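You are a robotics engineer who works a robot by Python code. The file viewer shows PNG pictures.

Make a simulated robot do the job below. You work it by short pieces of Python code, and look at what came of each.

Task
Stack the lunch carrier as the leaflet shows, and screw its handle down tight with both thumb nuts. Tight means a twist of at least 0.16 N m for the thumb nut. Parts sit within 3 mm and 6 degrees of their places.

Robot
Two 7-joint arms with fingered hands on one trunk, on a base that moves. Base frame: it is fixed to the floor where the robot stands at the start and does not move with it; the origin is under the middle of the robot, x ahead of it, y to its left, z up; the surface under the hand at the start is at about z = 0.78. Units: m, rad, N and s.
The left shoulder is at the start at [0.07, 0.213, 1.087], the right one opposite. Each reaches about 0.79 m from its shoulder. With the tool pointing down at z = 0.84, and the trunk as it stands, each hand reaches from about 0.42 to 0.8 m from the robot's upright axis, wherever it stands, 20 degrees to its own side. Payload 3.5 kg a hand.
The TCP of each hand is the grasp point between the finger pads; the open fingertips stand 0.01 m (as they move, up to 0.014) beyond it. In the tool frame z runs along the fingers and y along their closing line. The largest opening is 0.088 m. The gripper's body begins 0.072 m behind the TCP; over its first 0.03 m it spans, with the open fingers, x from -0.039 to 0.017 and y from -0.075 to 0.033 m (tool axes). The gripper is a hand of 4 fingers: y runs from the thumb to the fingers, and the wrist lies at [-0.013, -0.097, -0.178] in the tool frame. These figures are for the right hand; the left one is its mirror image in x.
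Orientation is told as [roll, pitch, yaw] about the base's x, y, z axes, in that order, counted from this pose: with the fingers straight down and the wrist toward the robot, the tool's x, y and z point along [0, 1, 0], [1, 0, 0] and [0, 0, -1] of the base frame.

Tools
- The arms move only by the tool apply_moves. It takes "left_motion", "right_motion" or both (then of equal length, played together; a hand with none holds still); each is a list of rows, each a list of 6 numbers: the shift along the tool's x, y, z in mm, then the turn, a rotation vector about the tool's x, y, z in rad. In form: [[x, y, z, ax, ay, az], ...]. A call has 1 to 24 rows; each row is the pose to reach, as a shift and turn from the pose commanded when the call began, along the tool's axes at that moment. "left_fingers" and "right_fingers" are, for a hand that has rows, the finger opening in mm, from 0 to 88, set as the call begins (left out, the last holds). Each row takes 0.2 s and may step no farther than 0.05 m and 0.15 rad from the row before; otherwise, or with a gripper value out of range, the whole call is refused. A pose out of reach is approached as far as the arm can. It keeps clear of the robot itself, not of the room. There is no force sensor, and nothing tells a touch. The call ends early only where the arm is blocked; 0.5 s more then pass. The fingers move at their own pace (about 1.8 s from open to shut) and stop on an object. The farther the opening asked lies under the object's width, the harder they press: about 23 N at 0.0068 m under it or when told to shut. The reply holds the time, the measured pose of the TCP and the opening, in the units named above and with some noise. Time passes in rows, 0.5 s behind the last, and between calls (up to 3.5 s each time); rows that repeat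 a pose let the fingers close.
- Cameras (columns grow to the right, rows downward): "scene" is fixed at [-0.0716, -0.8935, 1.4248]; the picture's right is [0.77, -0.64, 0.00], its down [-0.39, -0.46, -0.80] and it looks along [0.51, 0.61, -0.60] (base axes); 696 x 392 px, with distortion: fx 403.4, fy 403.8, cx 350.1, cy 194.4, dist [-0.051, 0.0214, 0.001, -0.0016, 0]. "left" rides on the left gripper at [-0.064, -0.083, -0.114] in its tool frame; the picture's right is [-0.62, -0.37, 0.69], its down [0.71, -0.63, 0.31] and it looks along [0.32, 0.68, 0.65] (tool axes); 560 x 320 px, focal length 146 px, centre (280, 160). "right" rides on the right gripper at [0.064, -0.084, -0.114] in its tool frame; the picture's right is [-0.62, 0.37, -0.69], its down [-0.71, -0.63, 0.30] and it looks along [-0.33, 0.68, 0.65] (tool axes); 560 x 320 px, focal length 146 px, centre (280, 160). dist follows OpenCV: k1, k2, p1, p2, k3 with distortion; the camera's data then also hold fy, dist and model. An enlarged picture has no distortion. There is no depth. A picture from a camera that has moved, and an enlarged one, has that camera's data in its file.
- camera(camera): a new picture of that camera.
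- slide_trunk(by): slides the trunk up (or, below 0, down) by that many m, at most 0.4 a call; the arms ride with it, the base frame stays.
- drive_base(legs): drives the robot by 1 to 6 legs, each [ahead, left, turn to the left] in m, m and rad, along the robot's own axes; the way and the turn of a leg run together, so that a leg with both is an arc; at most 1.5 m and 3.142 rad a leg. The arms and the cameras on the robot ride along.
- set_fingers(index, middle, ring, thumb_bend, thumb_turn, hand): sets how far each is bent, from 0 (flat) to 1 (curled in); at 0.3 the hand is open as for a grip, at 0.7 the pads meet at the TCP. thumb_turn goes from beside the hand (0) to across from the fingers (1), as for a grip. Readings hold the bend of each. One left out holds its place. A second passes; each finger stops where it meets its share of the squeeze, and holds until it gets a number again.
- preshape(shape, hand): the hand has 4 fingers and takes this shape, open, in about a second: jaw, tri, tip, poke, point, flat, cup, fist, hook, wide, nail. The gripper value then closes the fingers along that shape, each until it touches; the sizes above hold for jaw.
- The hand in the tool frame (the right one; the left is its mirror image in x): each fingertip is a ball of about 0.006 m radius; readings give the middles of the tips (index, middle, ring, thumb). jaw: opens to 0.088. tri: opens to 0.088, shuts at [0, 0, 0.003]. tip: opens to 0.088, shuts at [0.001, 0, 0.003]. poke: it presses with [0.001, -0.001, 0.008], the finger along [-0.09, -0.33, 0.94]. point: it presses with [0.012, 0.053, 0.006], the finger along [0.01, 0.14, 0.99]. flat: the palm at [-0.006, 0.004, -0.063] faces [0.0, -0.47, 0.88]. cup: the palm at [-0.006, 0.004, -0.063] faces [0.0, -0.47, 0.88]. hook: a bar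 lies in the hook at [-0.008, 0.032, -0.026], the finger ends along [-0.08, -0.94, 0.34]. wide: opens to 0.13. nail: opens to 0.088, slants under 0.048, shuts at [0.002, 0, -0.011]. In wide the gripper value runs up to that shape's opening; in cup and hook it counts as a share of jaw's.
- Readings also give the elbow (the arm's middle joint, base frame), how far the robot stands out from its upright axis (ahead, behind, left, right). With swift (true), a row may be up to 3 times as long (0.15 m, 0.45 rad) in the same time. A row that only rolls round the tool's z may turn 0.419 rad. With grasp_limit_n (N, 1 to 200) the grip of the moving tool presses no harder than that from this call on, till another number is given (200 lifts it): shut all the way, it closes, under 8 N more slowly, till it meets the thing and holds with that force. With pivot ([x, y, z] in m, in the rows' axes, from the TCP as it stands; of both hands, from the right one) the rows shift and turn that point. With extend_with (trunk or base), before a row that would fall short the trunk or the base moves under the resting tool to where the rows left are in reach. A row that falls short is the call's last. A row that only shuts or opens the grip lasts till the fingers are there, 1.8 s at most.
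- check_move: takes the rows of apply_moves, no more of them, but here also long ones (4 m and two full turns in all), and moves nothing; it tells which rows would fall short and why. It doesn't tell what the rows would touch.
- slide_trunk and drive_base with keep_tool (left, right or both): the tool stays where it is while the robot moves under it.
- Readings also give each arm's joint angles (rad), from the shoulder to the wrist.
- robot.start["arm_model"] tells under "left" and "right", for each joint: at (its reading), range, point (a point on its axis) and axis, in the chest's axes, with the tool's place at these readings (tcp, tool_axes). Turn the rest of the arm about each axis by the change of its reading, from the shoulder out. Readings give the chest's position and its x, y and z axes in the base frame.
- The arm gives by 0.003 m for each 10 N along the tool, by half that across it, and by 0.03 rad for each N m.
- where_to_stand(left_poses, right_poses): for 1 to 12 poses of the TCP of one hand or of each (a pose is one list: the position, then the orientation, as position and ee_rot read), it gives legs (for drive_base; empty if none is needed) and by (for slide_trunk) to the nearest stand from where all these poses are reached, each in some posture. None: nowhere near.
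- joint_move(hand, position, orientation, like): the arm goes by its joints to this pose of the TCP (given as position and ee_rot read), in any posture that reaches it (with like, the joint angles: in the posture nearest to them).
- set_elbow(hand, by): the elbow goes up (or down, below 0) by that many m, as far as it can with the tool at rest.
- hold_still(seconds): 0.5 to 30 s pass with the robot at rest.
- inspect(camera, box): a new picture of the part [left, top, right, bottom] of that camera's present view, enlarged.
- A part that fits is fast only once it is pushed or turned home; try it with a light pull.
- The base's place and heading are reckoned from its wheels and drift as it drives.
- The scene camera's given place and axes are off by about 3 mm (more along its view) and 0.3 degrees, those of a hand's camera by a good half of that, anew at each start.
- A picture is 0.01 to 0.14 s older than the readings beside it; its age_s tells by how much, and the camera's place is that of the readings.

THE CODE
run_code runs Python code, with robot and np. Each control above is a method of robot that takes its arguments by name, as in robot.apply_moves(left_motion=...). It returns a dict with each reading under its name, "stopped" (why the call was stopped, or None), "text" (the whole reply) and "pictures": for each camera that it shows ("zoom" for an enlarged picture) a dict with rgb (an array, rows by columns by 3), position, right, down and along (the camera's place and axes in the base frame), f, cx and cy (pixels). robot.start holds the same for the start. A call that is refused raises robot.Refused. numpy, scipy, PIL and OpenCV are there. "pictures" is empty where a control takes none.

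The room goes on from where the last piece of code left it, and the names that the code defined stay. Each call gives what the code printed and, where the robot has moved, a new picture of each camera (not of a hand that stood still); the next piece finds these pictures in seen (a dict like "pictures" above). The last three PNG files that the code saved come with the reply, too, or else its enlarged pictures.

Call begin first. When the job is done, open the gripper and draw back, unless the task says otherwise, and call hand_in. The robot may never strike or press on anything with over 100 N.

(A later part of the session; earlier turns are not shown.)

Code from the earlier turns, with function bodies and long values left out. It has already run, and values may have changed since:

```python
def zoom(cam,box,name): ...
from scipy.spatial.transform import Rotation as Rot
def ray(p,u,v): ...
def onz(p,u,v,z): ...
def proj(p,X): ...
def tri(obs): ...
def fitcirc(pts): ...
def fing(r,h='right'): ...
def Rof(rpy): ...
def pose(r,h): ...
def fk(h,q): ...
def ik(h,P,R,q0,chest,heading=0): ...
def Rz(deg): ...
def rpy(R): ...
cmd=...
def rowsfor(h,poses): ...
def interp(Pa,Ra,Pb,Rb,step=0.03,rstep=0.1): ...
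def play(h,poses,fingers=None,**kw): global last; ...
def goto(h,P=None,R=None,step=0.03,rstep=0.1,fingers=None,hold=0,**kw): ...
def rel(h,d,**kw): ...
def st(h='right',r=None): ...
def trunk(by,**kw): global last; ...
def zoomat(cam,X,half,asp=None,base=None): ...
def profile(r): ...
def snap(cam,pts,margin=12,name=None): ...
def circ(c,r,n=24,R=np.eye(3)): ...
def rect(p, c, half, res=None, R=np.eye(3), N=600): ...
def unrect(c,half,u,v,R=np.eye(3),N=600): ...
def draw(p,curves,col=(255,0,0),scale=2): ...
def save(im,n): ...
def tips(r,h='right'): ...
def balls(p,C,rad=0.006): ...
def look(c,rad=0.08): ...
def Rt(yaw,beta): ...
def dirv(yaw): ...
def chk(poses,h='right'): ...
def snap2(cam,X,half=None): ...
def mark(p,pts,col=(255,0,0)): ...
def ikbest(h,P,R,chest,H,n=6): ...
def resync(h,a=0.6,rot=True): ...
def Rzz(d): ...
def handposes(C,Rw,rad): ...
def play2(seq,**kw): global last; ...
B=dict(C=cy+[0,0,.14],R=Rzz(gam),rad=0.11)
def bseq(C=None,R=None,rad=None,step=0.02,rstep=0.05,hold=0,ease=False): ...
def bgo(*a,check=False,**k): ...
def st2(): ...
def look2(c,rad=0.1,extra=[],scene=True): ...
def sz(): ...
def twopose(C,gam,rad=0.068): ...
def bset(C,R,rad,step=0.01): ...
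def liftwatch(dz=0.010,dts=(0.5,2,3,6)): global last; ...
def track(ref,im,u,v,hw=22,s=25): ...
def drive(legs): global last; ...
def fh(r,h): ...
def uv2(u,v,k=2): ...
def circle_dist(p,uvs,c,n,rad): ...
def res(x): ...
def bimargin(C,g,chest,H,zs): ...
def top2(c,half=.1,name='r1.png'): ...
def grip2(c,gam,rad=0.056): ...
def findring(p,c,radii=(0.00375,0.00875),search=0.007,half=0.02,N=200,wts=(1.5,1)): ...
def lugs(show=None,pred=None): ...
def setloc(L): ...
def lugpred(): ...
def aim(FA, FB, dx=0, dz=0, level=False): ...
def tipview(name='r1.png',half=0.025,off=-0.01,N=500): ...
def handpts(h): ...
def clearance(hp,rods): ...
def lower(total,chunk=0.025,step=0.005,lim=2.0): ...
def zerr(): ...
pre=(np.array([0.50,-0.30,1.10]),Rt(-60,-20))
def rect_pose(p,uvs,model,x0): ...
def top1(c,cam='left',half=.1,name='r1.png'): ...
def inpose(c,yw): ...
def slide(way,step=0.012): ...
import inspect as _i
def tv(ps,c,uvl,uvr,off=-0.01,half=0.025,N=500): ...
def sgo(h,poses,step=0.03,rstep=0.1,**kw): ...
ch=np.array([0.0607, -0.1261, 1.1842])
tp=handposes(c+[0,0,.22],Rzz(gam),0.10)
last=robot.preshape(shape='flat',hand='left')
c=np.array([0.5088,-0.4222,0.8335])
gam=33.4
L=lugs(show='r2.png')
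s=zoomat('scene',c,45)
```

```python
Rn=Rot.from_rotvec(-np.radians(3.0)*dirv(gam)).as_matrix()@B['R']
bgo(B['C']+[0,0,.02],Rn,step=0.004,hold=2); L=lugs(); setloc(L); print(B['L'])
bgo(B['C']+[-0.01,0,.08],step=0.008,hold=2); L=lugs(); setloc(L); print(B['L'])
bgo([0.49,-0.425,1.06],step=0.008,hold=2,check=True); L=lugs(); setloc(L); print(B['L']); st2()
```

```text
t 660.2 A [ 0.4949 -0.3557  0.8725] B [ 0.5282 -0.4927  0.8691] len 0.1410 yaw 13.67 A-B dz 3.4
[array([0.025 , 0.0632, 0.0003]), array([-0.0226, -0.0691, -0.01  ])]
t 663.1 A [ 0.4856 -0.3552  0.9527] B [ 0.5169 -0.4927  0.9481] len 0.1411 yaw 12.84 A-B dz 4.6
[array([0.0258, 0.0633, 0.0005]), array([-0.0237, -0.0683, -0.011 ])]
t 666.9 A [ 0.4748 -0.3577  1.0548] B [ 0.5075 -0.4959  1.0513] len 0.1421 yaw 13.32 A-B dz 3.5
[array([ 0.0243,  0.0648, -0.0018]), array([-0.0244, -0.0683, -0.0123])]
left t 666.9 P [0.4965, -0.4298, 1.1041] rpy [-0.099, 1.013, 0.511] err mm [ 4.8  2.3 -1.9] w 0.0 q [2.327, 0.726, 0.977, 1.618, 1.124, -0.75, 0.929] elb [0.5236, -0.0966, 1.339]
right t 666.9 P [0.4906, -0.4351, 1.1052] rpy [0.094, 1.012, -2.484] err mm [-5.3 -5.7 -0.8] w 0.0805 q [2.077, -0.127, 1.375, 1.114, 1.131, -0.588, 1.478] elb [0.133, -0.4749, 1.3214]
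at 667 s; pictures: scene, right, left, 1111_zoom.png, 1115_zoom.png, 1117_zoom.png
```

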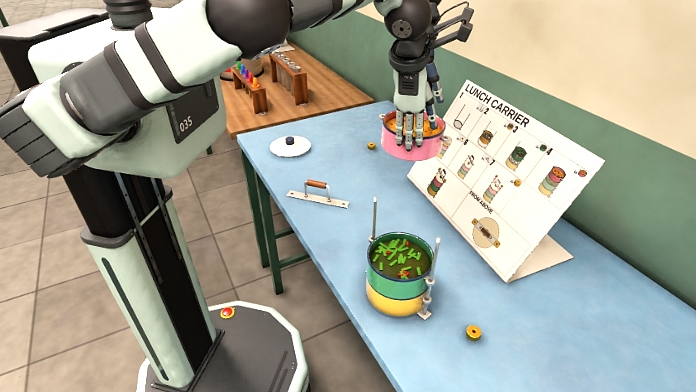

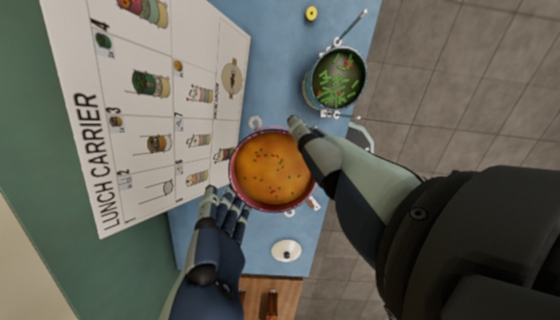

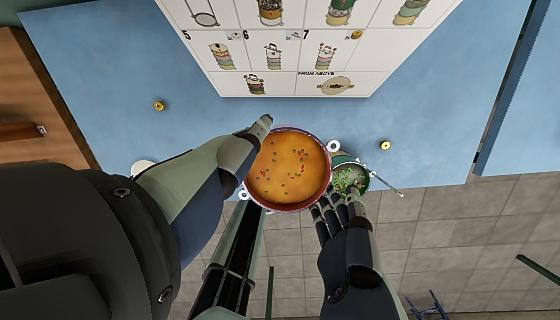

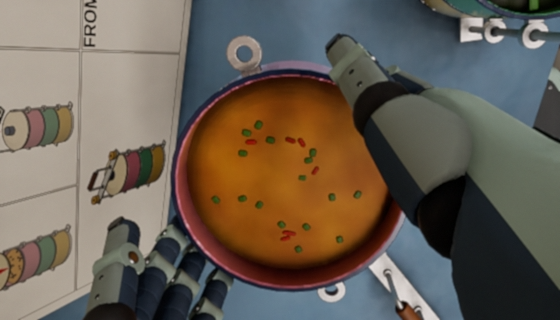

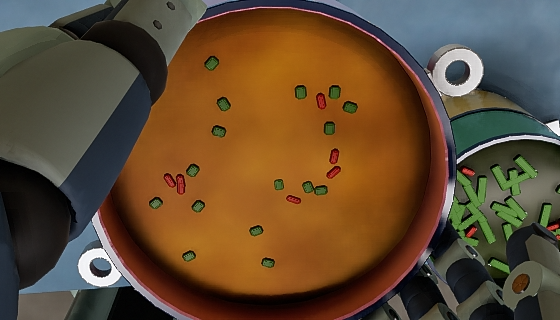

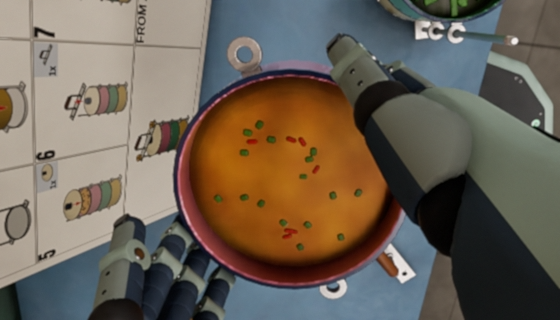

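```python
FA=np.array([0.339,-0.4835,0.981]); FB=np.array([0.3435,-0.6268,0.981])
C,R=aim(FA,FB,dx=-0.02,dz=0); print(C,np.degrees(np.arctan2(R[1,0],R[0,0])))
bgo([C[0],C[1],1.06],R,step=0.008,hold=2,check=True); st2()
L=lugs(); setloc(L)
C,R=aim(FA,FB,dx=-0.019,dz=0,level=True); print(C,np.degrees(np.arctan2(R[1,0],R[0,0])))
bgo([C[0],C[1],1.05],R,step=0.005)
bgo(C,R,step=0.007,hold=2,check=True); st2(); print(zerr())
L=lugs(); setloc(L)
ps=tipview()
```

```text
[ 0.3205 -0.5538  0.988 ] 21.87911175979396
left t 673.9 P [0.3281, -0.5613, 1.1038] rpy [-0.099, 1.013, 0.309] err mm [ 7.3 -0.2 -2.2] w 0.0 q [2.18, 0.197, 1.136, 1.368, 0.962, -0.798, 1.141] elb [0.4443, -0.236, 1.3458]
right t 673.9 P [0.3178, -0.5639, 1.1049] rpy [0.093, 1.015, -2.68] err mm [-7.6 -4.7 -1.1] w 0.0804 q [2.105, 0.553, 1.398, 1.719, 1.21, -0.452, 1.539] elb [-0.0406, -0.5713, 1.3191]
t 673.9 A [ 0.3186 -0.4852  1.0536] B [ 0.3205 -0.6267  1.0555] len 0.1415 yaw 0.80 A-B dz -1.9
[ 0.3232 -0.5537  0.9865] 22.880774043377478
left t 677.9 P [0.3314, -0.5619, 1.0312] rpy [-0.066, 1.012, 0.353] err mm [ 7.8 -0.3 -1.2] w 0.0 q [2.039, 0.216, 1.108, 1.424, 0.887, -0.649, 1.164] elb [0.4617, -0.2478, 1.3078]
right t 677.9 P [0.324, -0.5633, 1.0319] rpy [0.076, 1.025, -2.68] err mm [-4.2 -3.7 -0.5] w 0.0804 q [1.939, 0.572, 1.361, 1.759, 1.108, -0.304, 1.51] elb [-0.0351, -0.5862, 1.274]
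[-1.2, -0.5]
t 677.9 A [ 0.3227 -0.4832  0.977 ] B [ 0.3272 -0.6253  0.9797] len 0.1423 yaw 1.83 A-B dz -2.7
at 678 s; pictures: scene, right, left, r1.png
```

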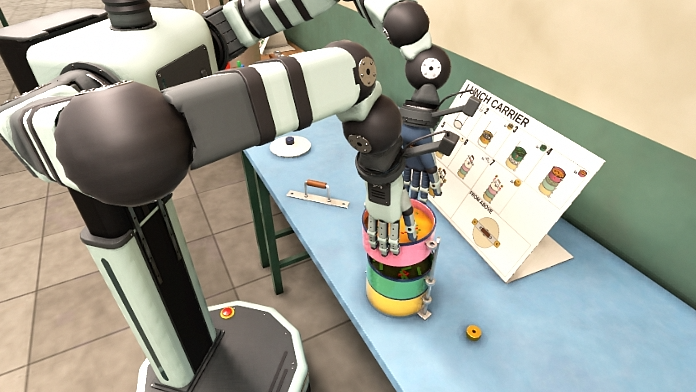

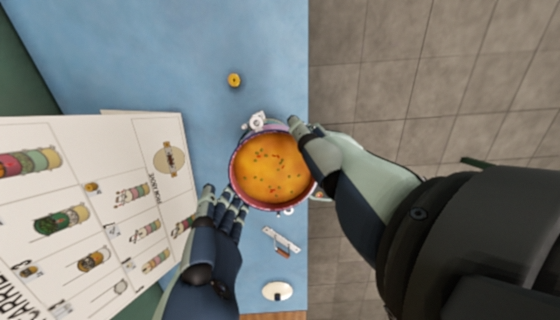

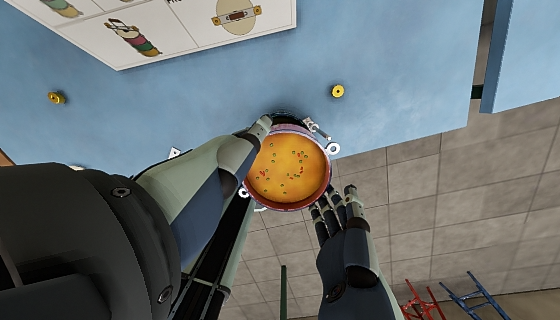

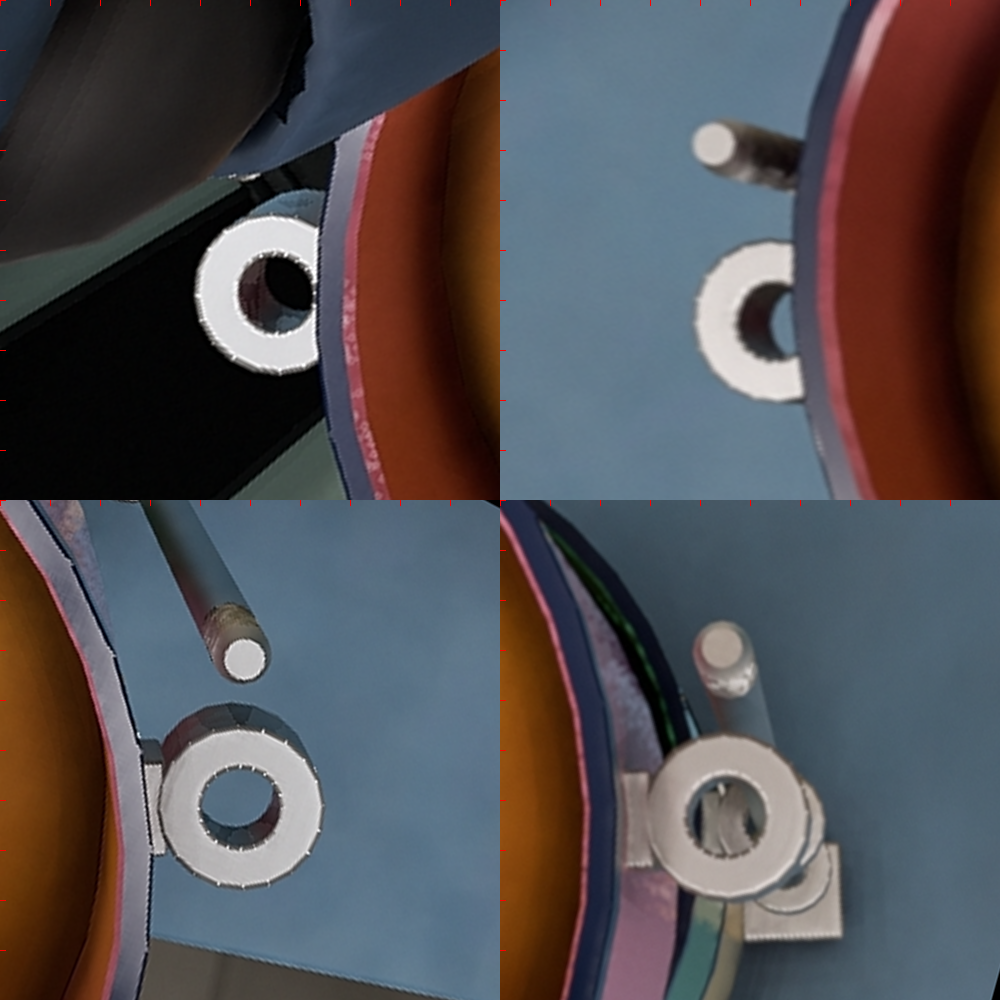

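```python
tA=tv(ps,FA,(240,160),(213,143)); lA=tv(ps,FA,(276,293),(277,321))
tB=tv(ps,FB,(244,160),(222,146)); lB=tv(ps,FB,(241,307),(228,316))
for x in (tA,lA,tB,lB): print(x)
print(tA[0]-lA[0],tB[0]-lB[0], np.linalg.norm(tA[0]-tB[0]),np.linalg.norm(lA[0]-lB[0]))
# tip A from the right camera alone at the height of tip B
p=ps['right',tuple(FA)]; X=FA+[-0.01,0,0]+np.array([(250-143)*1e-4,(250-213)*1e-4,0]); print(onz(p,*proj(p,X)[0],tB[0][2]))
```

```text
(array([ 0.3389, -0.484 ,  0.9848]), [array([-1.9,  2.7]), array([-1.5, -2.6])])
(array([ 0.3226, -0.483 ,  0.9766]), [array([-1. ,  1.4]), array([-0.8, -1.3])])
(array([ 0.3433, -0.6249,  0.9844]), [array([-2.6,  2.7]), array([-2.6, -2.9])])
(array([ 0.3273, -0.6253,  0.9805]), [array([-2.6,  2.6]), array([-2.5, -3. ])])
[ 0.0164 -0.001   0.0082] [0.016  0.0003 0.0039] 0.14100576585192584 0.14236244194198638
[ 0.3389 -0.4827  0.9844]
at 678 s; pictures: none, as the robot has not moved
```

```python
Rn=Rot.from_euler('x',1.4,degrees=True).as_matrix()@B['R']
bgo(B['C']+[0,0,.015],Rn,step=0.004)
bgo(B['C']+[0.0166,0.0003,0],step=0.004,hold=3); print(zerr())
L=lugs(); setloc(L)
ps=tipview(off=0)
```

```text
[-2.1, -1.5]
t 681.6 A [ 0.3387 -0.4832  0.9901] B [ 0.3418 -0.6255  0.9969] len 0.1425 yaw 1.24 A-B dz -6.8
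at 682 s; pictures: scene, right, left, r1.png
```

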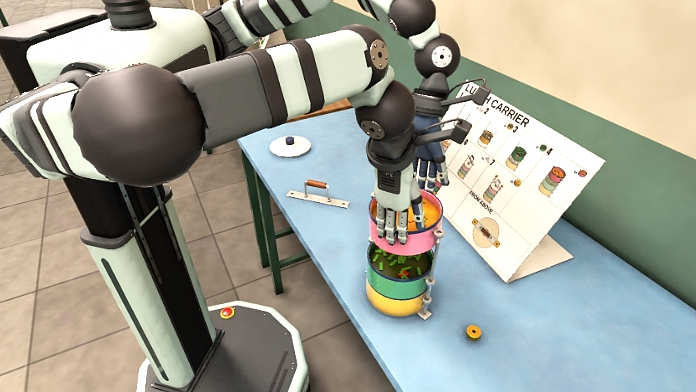

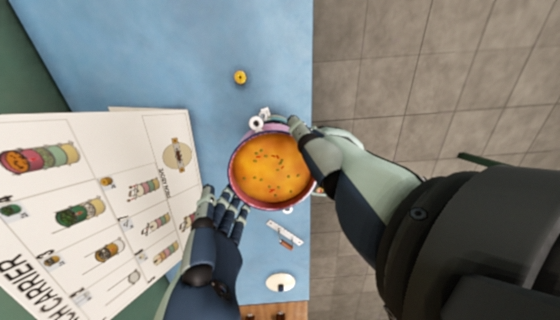

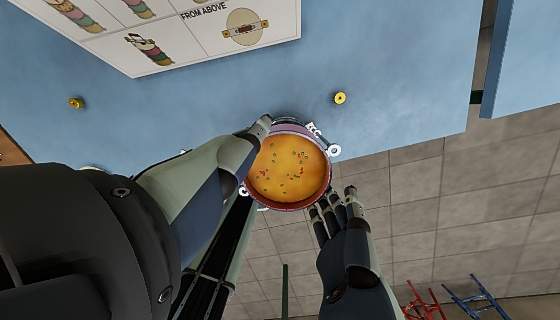

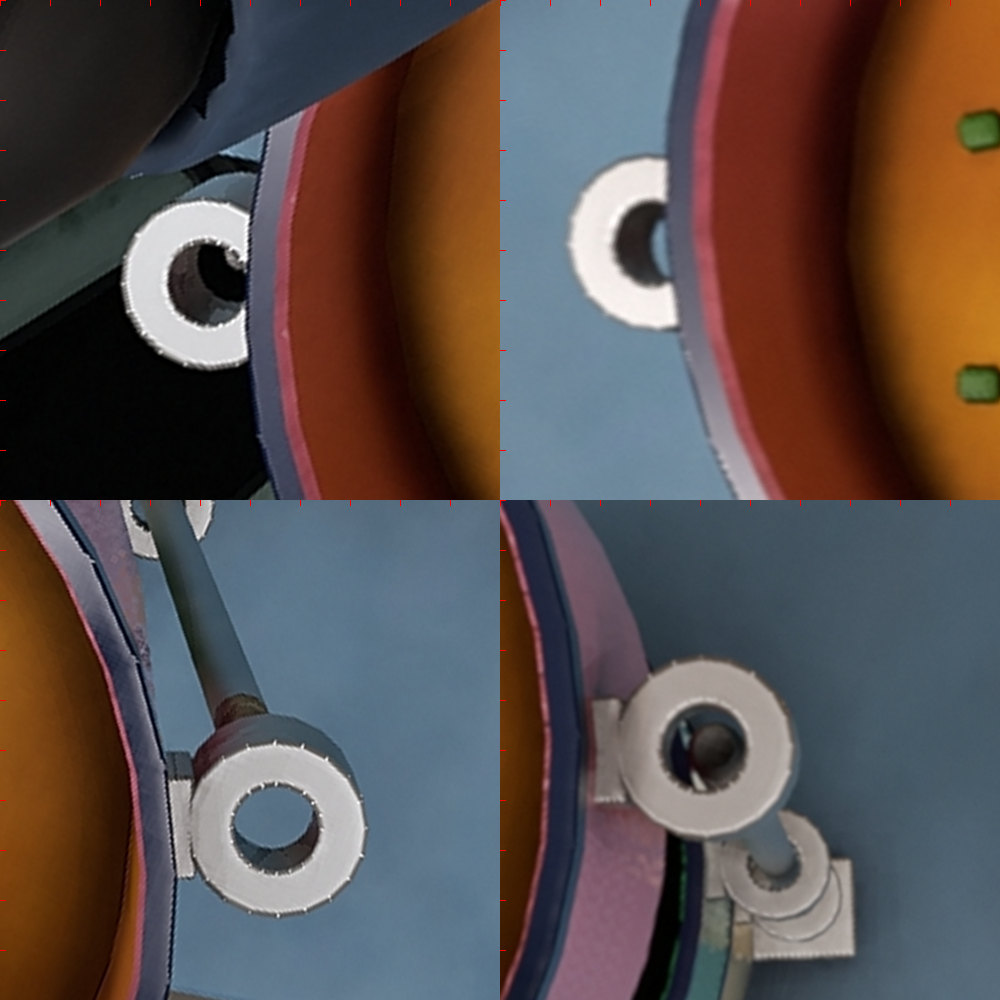

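```python
Rn=Rot.from_euler('x',2.2,degrees=True).as_matrix()@B['R']
bgo(B['C']+[0,0,.001],Rn,step=0.002,rstep=0.015)
bgo(B['C']+[0.0020,0.0003,0],Rot.from_euler('z',0.7,degrees=True).as_matrix()@B['R'],step=0.002,hold=3); print(zerr())
L=lugs(); setloc(L)
ps=tipview(off=0)
```

```text
[-2.6, -1.6]
t 684.5 A [ 0.34   -0.4836  0.9994] B [ 0.3433 -0.6249  0.994 ] len 0.1414 yaw 1.31 A-B dz 5.4
at 685 s; pictures: scene, right, left, r1.png
```

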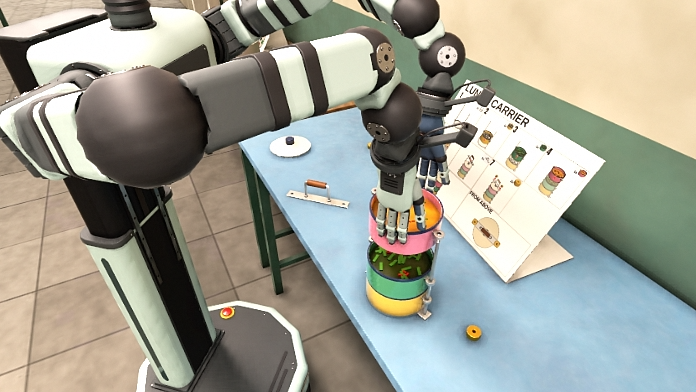

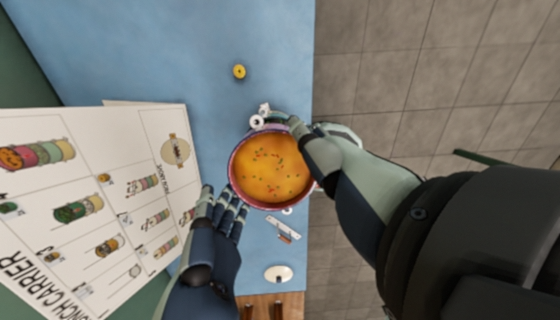

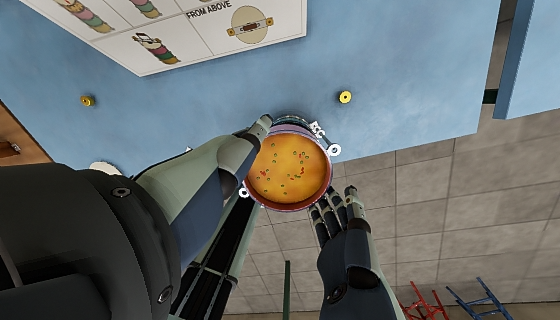

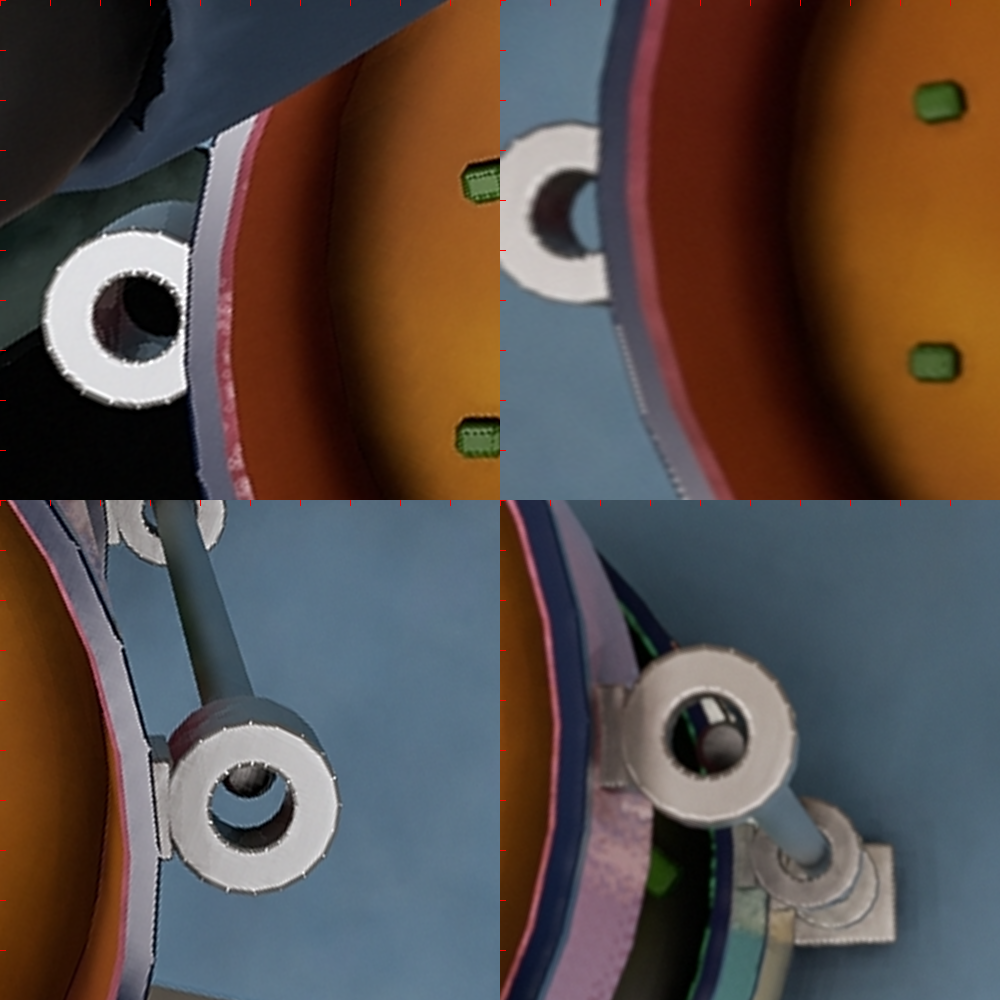

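```python
tB2=tv(ps,FB,(248,272),(222,246),off=0); lB2=tv(ps,FB,(252,307),(208,234),off=0)
lA2=tv(ps,FA,(136,318),(77,213),off=0)
print(tB2,lB2,lA2); print(tB2[0]-lB2[0])
print((tA[0]-tB[0]),lA2[0]-lB2[0])
```

```text
(array([ 0.3433, -0.6253,  0.9867]), [array([-2.2,  2.1]), array([-2.1, -2.5])]) (array([ 0.3432, -0.6249,  0.9945]), [array([-1.8,  1.8]), array([-1.7, -2.2])]) (array([ 0.3401, -0.4839,  0.9994]), [array([-0.9,  1.2]), array([-0.7, -1.2])])
[ 0.0001 -0.0004 -0.0078]
[-0.0044  0.1409  0.0004] [-0.0031  0.141   0.0049]
at 685 s; pictures: none, as the robot has not moved
```

```python
Rn=Rot.from_euler('z',0.5,degrees=True).as_matrix()@Rot.from_euler('x',-0.6,degrees=True).as_matrix()@B['R']
bgo(B['C']+[-0.0005,-0.0003,0],Rn,hold=1)
bgo(B['C']-[0,0,.007],step=0.0015,hold=2); print(zerr())
L=lugs()
ps=tipview(off=0)
```

```text
[-2.5, -0.9]
t 687.7 A [ 0.3403 -0.484   0.988 ] B [ 0.3453 -0.6253  0.9862] len 0.1414 yaw 2.00 A-B dz 1.8
at 688 s; pictures: scene, right, left, r1.png
```

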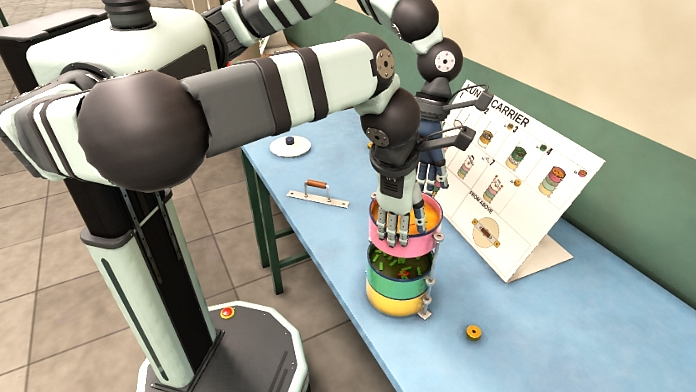

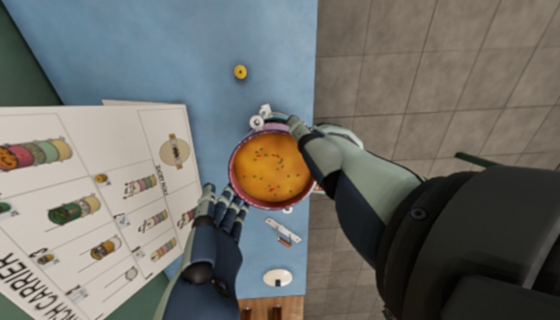

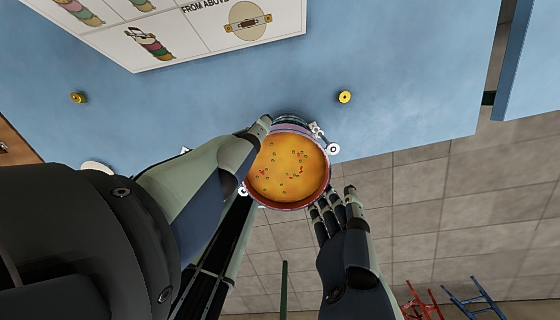

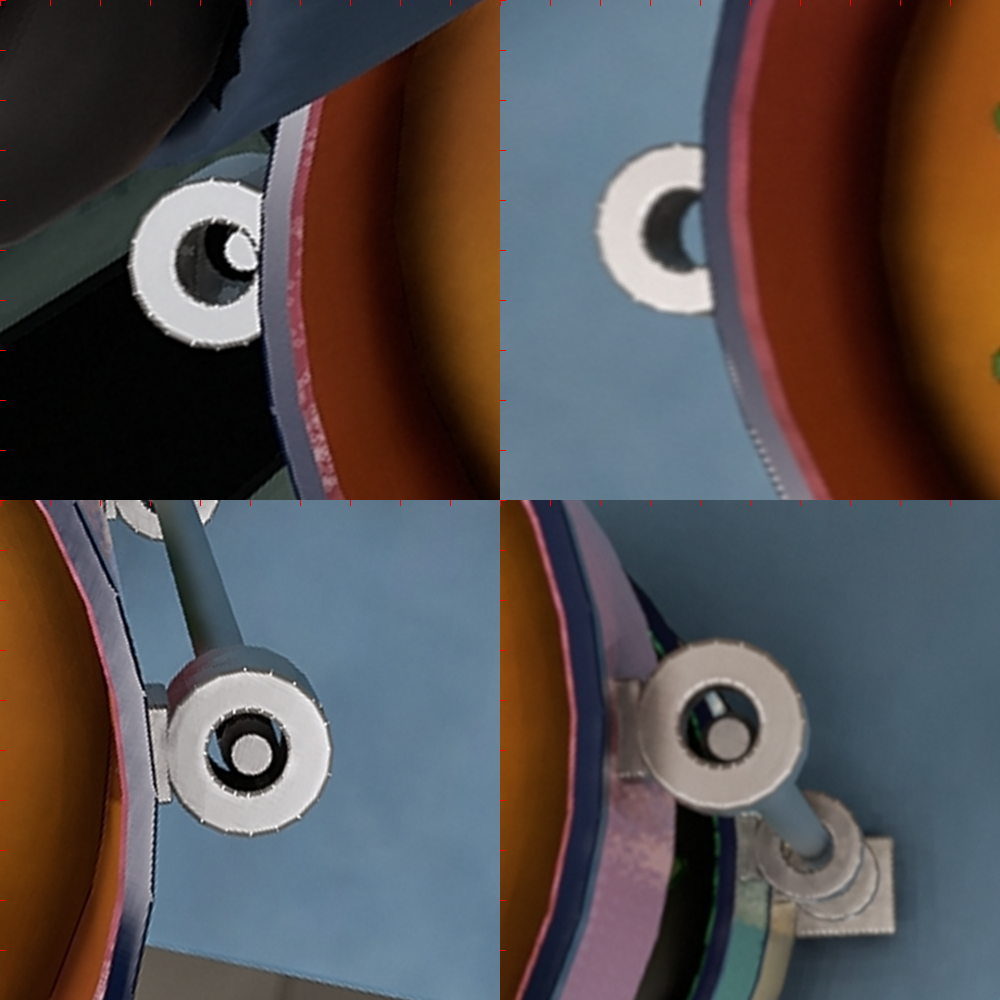

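```python
bgo(B['C']+[-0.0007,-0.0003,0]); print(B['C'])
ok=lower(0.016,chunk=0.008,step=0.002,lim=0.5)
if ok: ok=lower(B['C'][2]-0.946,chunk=0.017,step=0.004,lim=0.5)
L=lugs()
if ok: ok=lower(0.018,chunk=0.003,step=0.0015,lim=0.7)
print(B['C'])
L=lugs(show='r2.png')
s=zoomat('scene',np.array([0.342,-0.555,0.89]),65); save(s['rgb'],'r1.png')
```

```text
[ 0.3406 -0.5537  0.9955]
0.008 0.9875 [-2.8, -1.6] | 0.016 0.9795 [-1.1, -1.9] | 0.017 0.9625 [-2.6, -2.4] | 0.0335 0.946 [-2.7, -1.9] | t 694.1 A [ 0.3398 -0.4838  0.9362] B [ 0.3439 -0.6254  0.9387] len 0.1417 yaw 1.66 A-B dz -2.5
0.003 0.943 [-2.7, -1.0] | 0.006 0.94 [-0.0, 1.0] | 0.009 0.937 [-0.3, 1.1] | 0.012 0.934 [0.3, 3.3] | RESIST
[ 0.3406 -0.5537  0.934 ]
t 697.8 A [ 0.3391 -0.4846  0.9341] B [ 0.3433 -0.6259  0.9367] len 0.1414 yaw 1.71 A-B dz -2.7
at 698 s; pictures: scene, right, left, r2.png, r1.png
```

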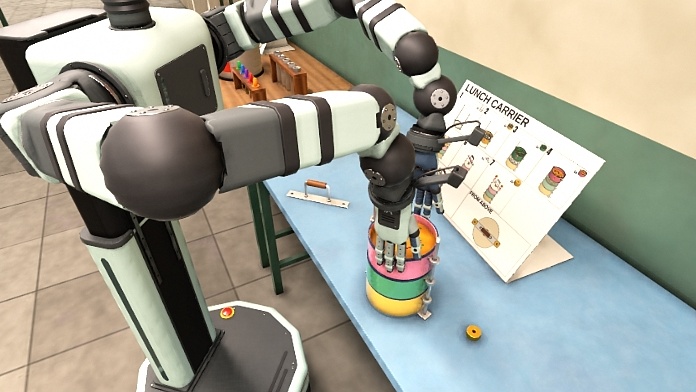

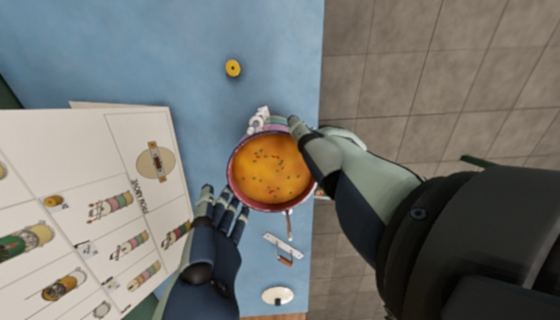

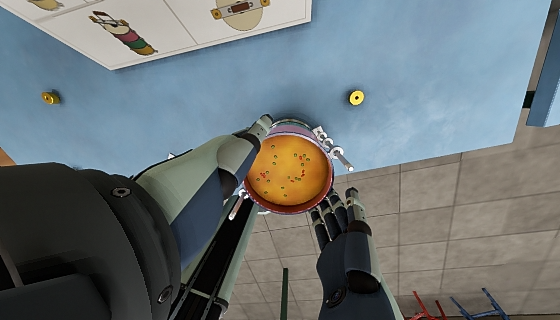

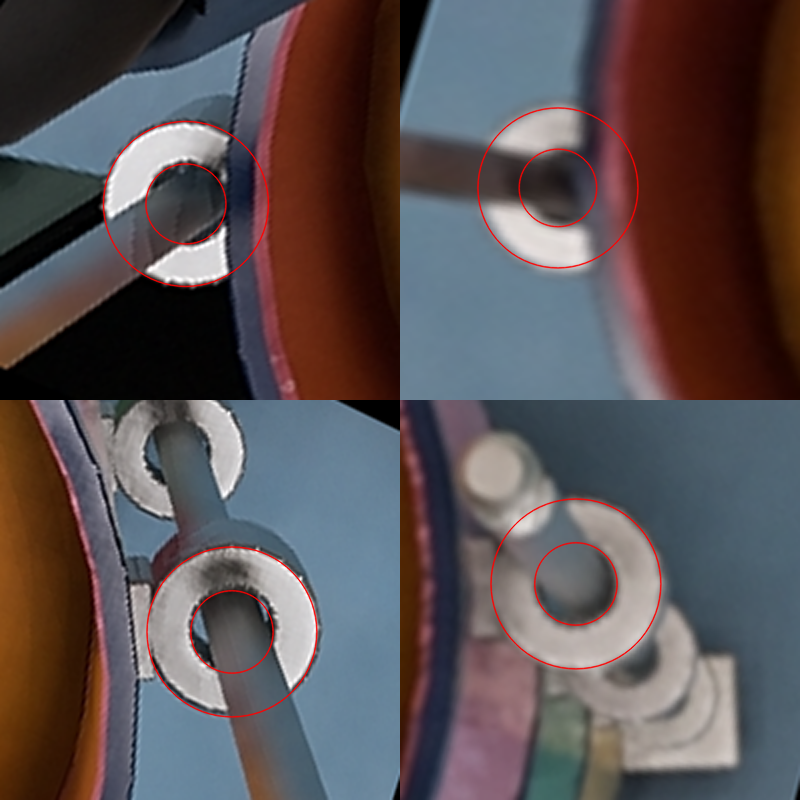

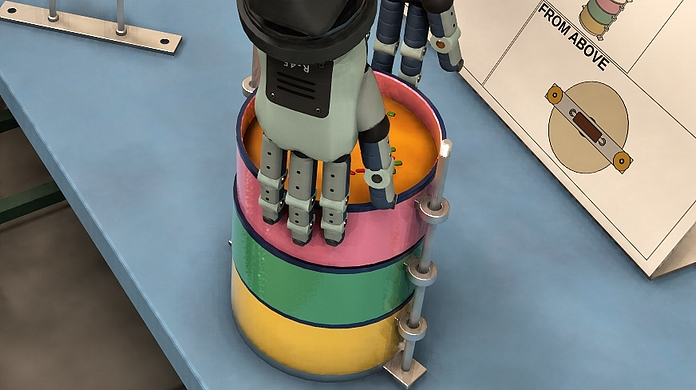

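```python
bgo(B['C']+[0,0,.004],rad=0.064,step=0.002)
bgo(rad=0.085,step=0.005,hold=1)
print(clearance(handposes(B['C'],B['R'],0.085),[FA,FB]))
bgo([B['C'][0],B['C'][1],1.0],Rzz(21),step=0.015,hold=1,check=True); st2()
L=lugs(pred=(np.array([0.339,-0.484,0.931]),np.array([0.3435,-0.626,0.931])),show='r2.png')
s=zoomat('scene',np.array([0.342,-0.555,0.885]),58); save(s['rgb'],'r1.png')
```

```text
{'left': [0.071, 0.108], 'right': [0.108, 0.075]}
left t 702.8 P [0.3689, -0.5531, 1.0466] rpy [-0.005, 1.04, 0.368] err mm [ 0.3 -0.3  1. ] w 0.0 q [2.056, 0.246, 1.049, 1.311, 0.922, -0.803, 1.005] elb [0.4656, -0.2399, 1.3117]
right t 702.8 P [0.3203, -0.5695, 1.0469] rpy [0.002, 1.05, -2.776] err mm [1.1 2.3 1.3] w 0.0001 q [1.96, 0.593, 1.368, 1.735, 1.112, -0.363, 1.524] elb [-0.0402, -0.5862, 1.2809]
t 702.8 A [ 0.3377 -0.4819  0.9319] B [ 0.3419 -0.6245  0.9322] len 0.1426 yaw 1.71 A-B dz -0.3
at 703 s; pictures: scene, right, left, r2.png, r1.png
```

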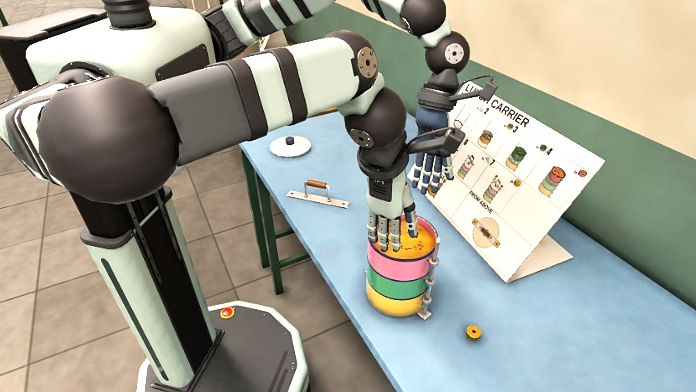

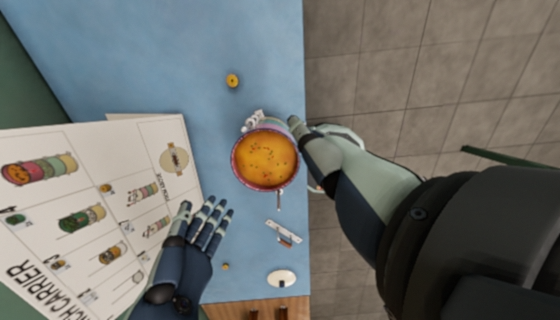

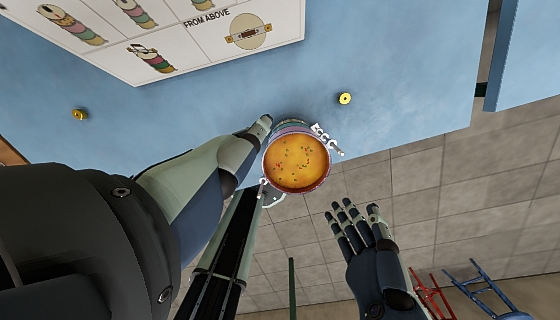

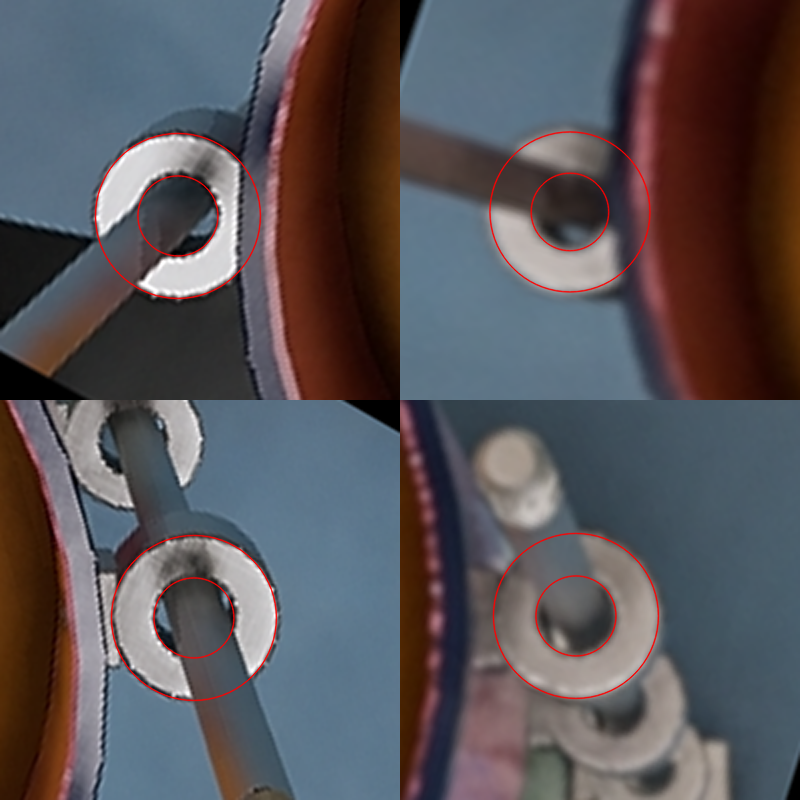

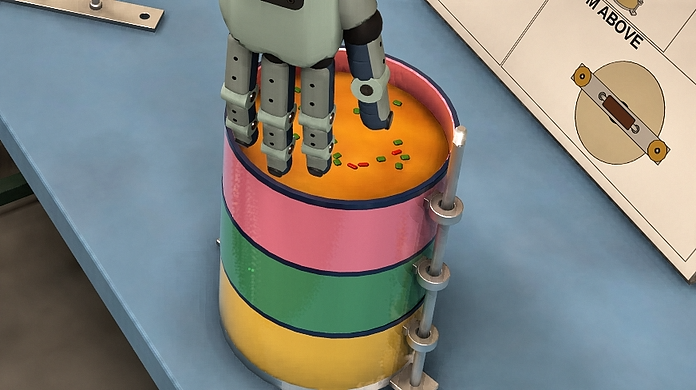

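```python
bgo([B['C'][0],B['C'][1],1.07],rad=0.10,step=0.02,check=True)
sgo('left',[(np.array([0.48,-0.36,1.10]),Rt(21,-60))])
sgo('left',[pre])
last=robot.preshape(shape='tri',hand='left'); fing(last,'left')
cl=np.array([0.49,0.066,0.817])
for yw in (-30,-10,10,30):
    print(yw,chk([(np.array([0.52,-0.30,0.96]),Rz(-45)),(np.array([0.56,-0.1,0.92]),Rz(-30)),(cl+[0,0,.09],Rz(yw)),(cl-[0,0,.01],Rz(yw))],'left'))
    print(ikbest('left',cl,Rz(yw),ch,-0.942))
s=zoomat('scene',cl-[0,0,.015],28); save(s['rgb'],'r1.png')
```

```text
left t 706.4 P [0.4785, -0.3603, 1.0993] rpy [-0.006, 1.042, 0.371] err mm [-1.5 -0.3 -0.7] w 0.0 q [2.454, 0.827, 0.845, 1.763, 1.166, -0.867, 0.688] elb [0.5242, -0.0588, 1.3389]
left t 710.8 P [0.4998, -0.3002, 1.0987] rpy [0.005, 0.348, -1.04] err mm [-0.2 -0.2 -1.3] w 0.0 q [2.787, 0.805, 0.696, 2.133, 1.119, -0.435, -0.51] elb [0.4914, -0.0172, 1.3846]
tri 0.0814 [0.3, 0.28, 0.91, 0.33, 0.9] [[-0.0071, 0.0506, 0.0003], [0.0071, 0.0535, 0.0027], [0.0213, -0.0062, -0.0399], [-0.0104, -0.0429, 0.0034]]
-30 left hand would fall short: row 2, 3, 4 (row 2: joint 4 at its end (1 is at the shoulder); short by 0.164 m and 0.209 rad; another posture of the arm reaches the last pose; with extend_with the robot looks for a place from which the rows are in reach)
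(array([ 2.4427,  1.3575, -1.5677,  2.2399, -1.4351,  0.3429, -1.6965]), np.float64(8.990378133657812e-06), np.float64(0.030973677416443968))
-10 left hand would fall short: row 2, 3, 4 (row 2: joint 4 at its end (1 is at the shoulder); short by 0.164 m and 0.209 rad; another posture of the arm reaches the last pose; with extend_with the robot looks for a place from which the rows are in reach)
(array([ 1.0588,  0.3254, -0.5823,  2.3818,  0.4542,  1.8968,  1.4206]), np.float64(1.0815760245425331e-05), np.float64(0.11029875090307706))
10 left hand would fall short: row 2, 3, 4 (row 2: joint 4 at its end (1 is at the shoulder); short by 0.164 m and 0.209 rad; another posture of the arm reaches the last pose; with extend_with the robot looks for a place from which the rows are in reach)
(array([ 2.873 ,  1.4277, -1.7901,  2.4441, -1.4361,  0.893 , -1.4657]), np.float64(5.7007234259701194e-05), np.float64(0.030000291988211858))
30 left hand would fall short: row 2, 3, 4 (row 2: joint 4 at its end (1 is at the shoulder); short by 0.164 m and 0.209 rad; another posture of the arm reaches the last pose; with extend_with the robot looks for a place from which the rows are in reach)
(array([ 1.1433,  0.3354, -0.2428,  2.4833,  1.4361,  1.3093,  2.7005]), np.float64(0.0011075281385487094), np.float64(0.03000000000000025))
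at 712 s; pictures: scene, right, left, r1.png
```

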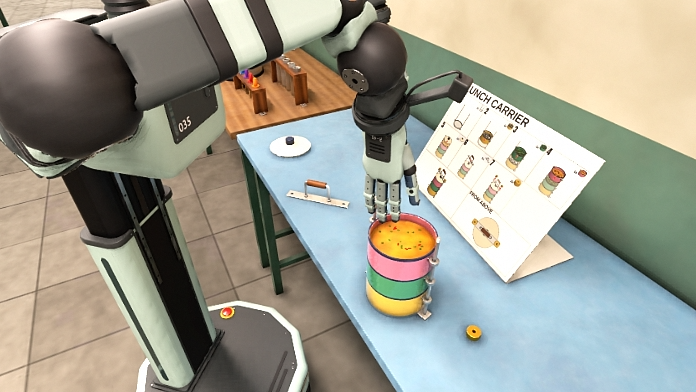

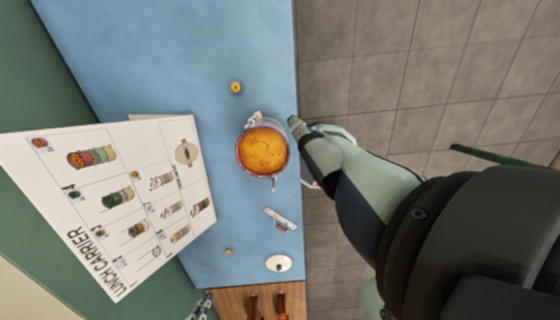

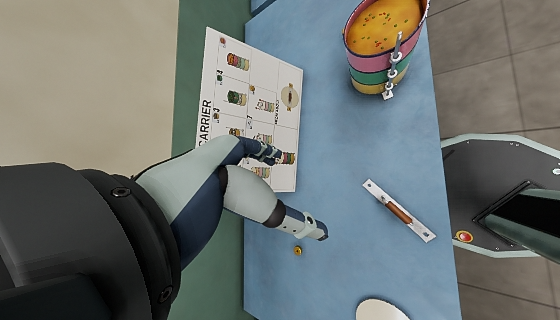

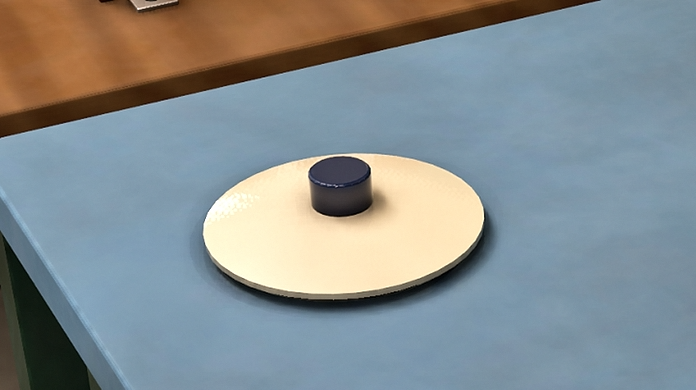

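```python
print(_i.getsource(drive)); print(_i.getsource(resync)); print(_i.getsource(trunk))
drive([[-0.2,0,0]])
for h in cmd: resync(h)
st2()
print([l for l in last['text'].split('\n') if l.startswith(('robot x','chest p','trunk'))])
for yw in (-45,-30,-10):
    print(yw,chk([(np.array([0.45,-0.13,0.96]),Rz(-45)),(cl+[0,0,.09],Rz(yw)),(cl-[0,0,.01],Rz(yw))],'left'))
```

```text
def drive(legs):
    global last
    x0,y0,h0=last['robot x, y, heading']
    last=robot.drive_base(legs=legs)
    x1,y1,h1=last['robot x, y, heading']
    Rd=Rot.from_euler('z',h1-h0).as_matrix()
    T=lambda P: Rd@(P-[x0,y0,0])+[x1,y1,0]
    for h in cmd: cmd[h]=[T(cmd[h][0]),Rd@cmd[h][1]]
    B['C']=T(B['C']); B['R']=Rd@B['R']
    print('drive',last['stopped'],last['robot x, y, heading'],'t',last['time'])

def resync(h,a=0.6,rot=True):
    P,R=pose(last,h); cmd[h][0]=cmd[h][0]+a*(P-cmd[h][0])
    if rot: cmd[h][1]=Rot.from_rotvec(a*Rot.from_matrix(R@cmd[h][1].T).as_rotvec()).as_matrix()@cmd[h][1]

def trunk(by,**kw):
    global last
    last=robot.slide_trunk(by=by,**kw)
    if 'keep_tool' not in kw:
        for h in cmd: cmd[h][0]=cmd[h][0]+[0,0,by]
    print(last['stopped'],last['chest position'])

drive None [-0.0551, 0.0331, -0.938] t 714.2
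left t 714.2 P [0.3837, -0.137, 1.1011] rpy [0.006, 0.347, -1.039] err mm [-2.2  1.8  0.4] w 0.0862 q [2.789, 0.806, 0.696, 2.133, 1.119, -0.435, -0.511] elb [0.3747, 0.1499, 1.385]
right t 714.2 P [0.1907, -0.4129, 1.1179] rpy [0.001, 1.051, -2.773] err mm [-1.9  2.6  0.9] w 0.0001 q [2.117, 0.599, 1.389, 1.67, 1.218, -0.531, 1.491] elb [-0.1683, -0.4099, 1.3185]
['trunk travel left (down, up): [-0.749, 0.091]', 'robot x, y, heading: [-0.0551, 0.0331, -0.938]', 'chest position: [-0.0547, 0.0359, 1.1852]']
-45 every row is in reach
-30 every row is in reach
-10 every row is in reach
at 714 s; pictures: scene, right, left
```

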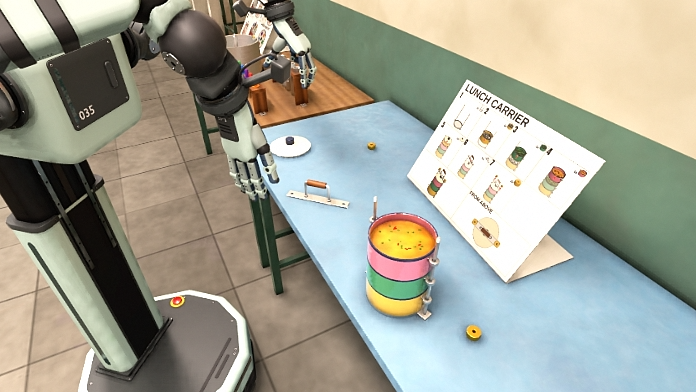

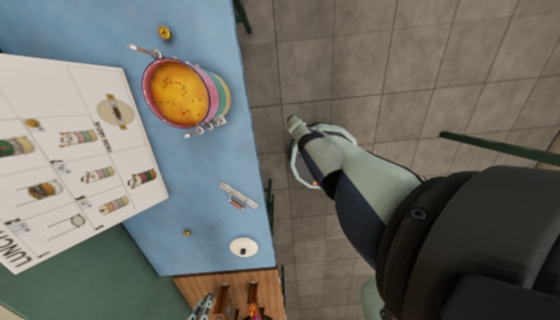

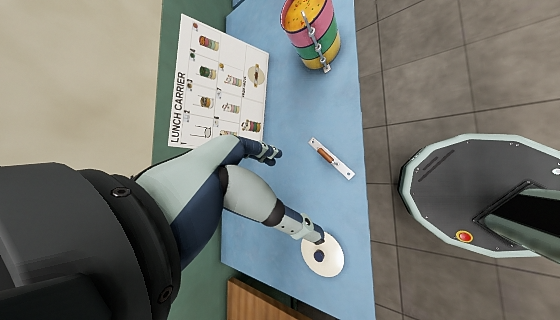

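```python
sgo('left',[(np.array([0.45,-0.13,0.96]),Rz(-45))])
pa=snap('left',circ(cl-[0,0,.015],.08),margin=3)
sgo('left',[(cl+[0,0,.06],Rz(-30))],fingers=55); goto('left',hold=2); fing(last,'left')
pb=snap('left',circ(cl-[0,0,.015],.08),margin=3)
ps_=snap('scene',circ(cl-[0,0,.015],.08),margin=6)
save(np.hstack([rect(p,cl,.08,N=480) for p in (pa,pb,ps_)]),'r1.png')
```

```text
left t 715.9 P [0.4479, -0.1299, 0.9607] rpy [-0.004, -0.001, -0.782] err mm [-2.1  0.1  0.7] w 0.0862 q [2.525, 1.103, 0.464, 2.33, 0.906, 0.461, -0.429] elb [0.4253, 0.1767, 1.2901]
left t 718.5 P [0.4887, 0.067, 0.8757] rpy [-0.001, 0.002, -0.525] err mm [-1.3  1.  -1.3] w 0.0563 q [2.244, 2.278, 0.977, 2.304, 1.169, 0.63, -1.278] elb [0.2751, 0.3537, 1.0676]
tri 0.0563 [0.45, 0.45, 0.95, 0.44, 0.99] [[-0.0072, 0.0333, 0.0041], [0.0082, 0.0343, 0.0031], [0.0214, -0.0058, -0.0461], [0.0, -0.0338, 0.0034]]
at 719 s; pictures: scene, left, r1.png
```

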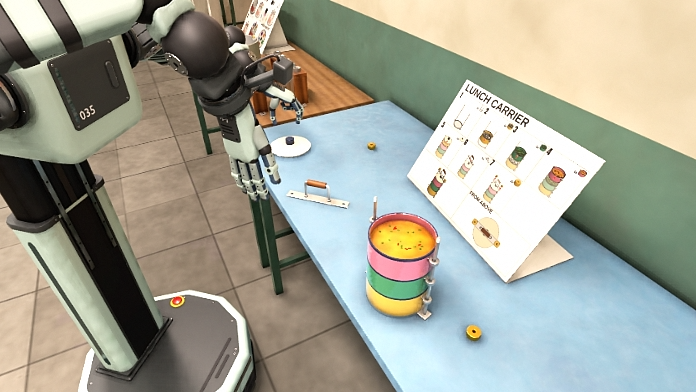

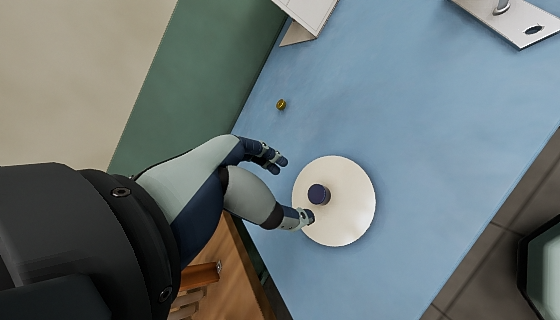

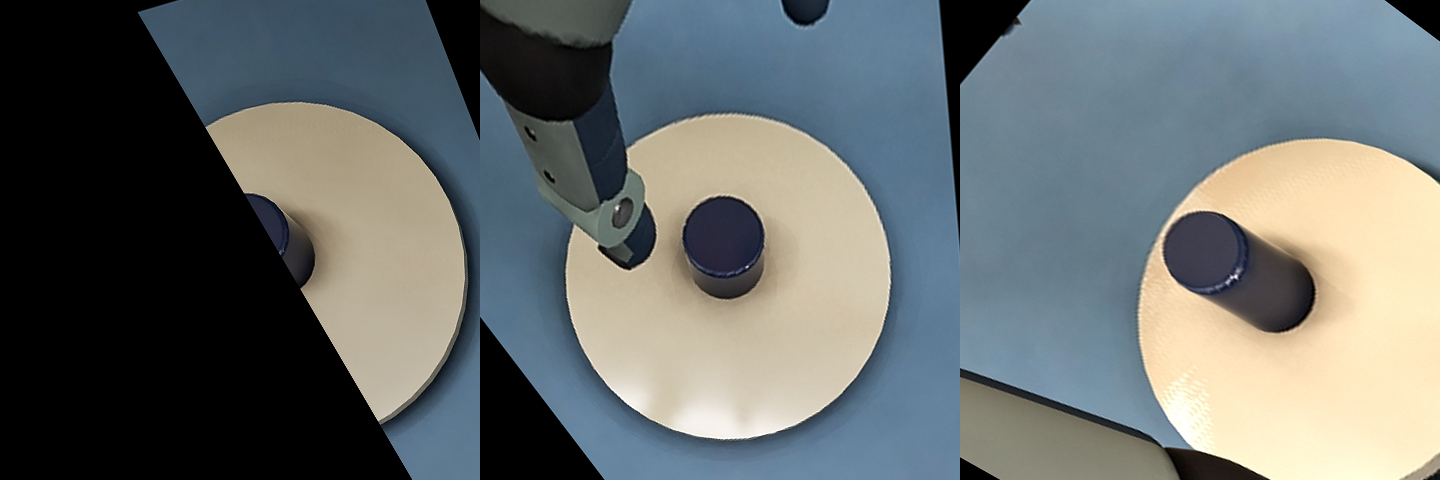

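```python
def px2(p,c,half,u,v,z,N=480):
    X=unrect(c,half,u,v,N=N); return onz(p,*proj(p,X)[0],z)
print(px2(pb,cl,.08,243.5,237,0.817),px2(pb,cl,.08,248.5,277,0.7926))
k=px2(pb,cl,.08,243.5,237,0.817)
goto('left',[k[0],k[1],0.84],step=0.015,fingers=48); 
goto('left',[k[0],k[1],0.814],step=0.006,hold=1); st('left'); fing(last,'left')
p=zoomat('left',k,40); save(p['rgb'],'r1.png')
s=zoomat('scene',k,22); save(s['rgb'],'r2.png')
```

```text
[0.4908 0.0647 0.817 ] [0.4907 0.0646 0.7926]
left t 721.7 P [0.4876, 0.0666, 0.8149] rpy [-0.001, 0.002, -0.525] err mm [-3.2  1.9  0.9] w 0.0473 q [2.203, 2.318, 0.724, 2.178, 0.761, 0.681, -1.587] elb [0.2594, 0.353, 1.0602]
tri 0.0473 [0.48, 0.48, 0.95, 0.49, 1.0] [[-0.0068, 0.0304, 0.0045], [0.0073, 0.0301, 0.0035], [0.0214, -0.0058, -0.0461], [0.0004, -0.0305, 0.0023]]
at 722 s; pictures: scene, left, r1.png, r2.png
```

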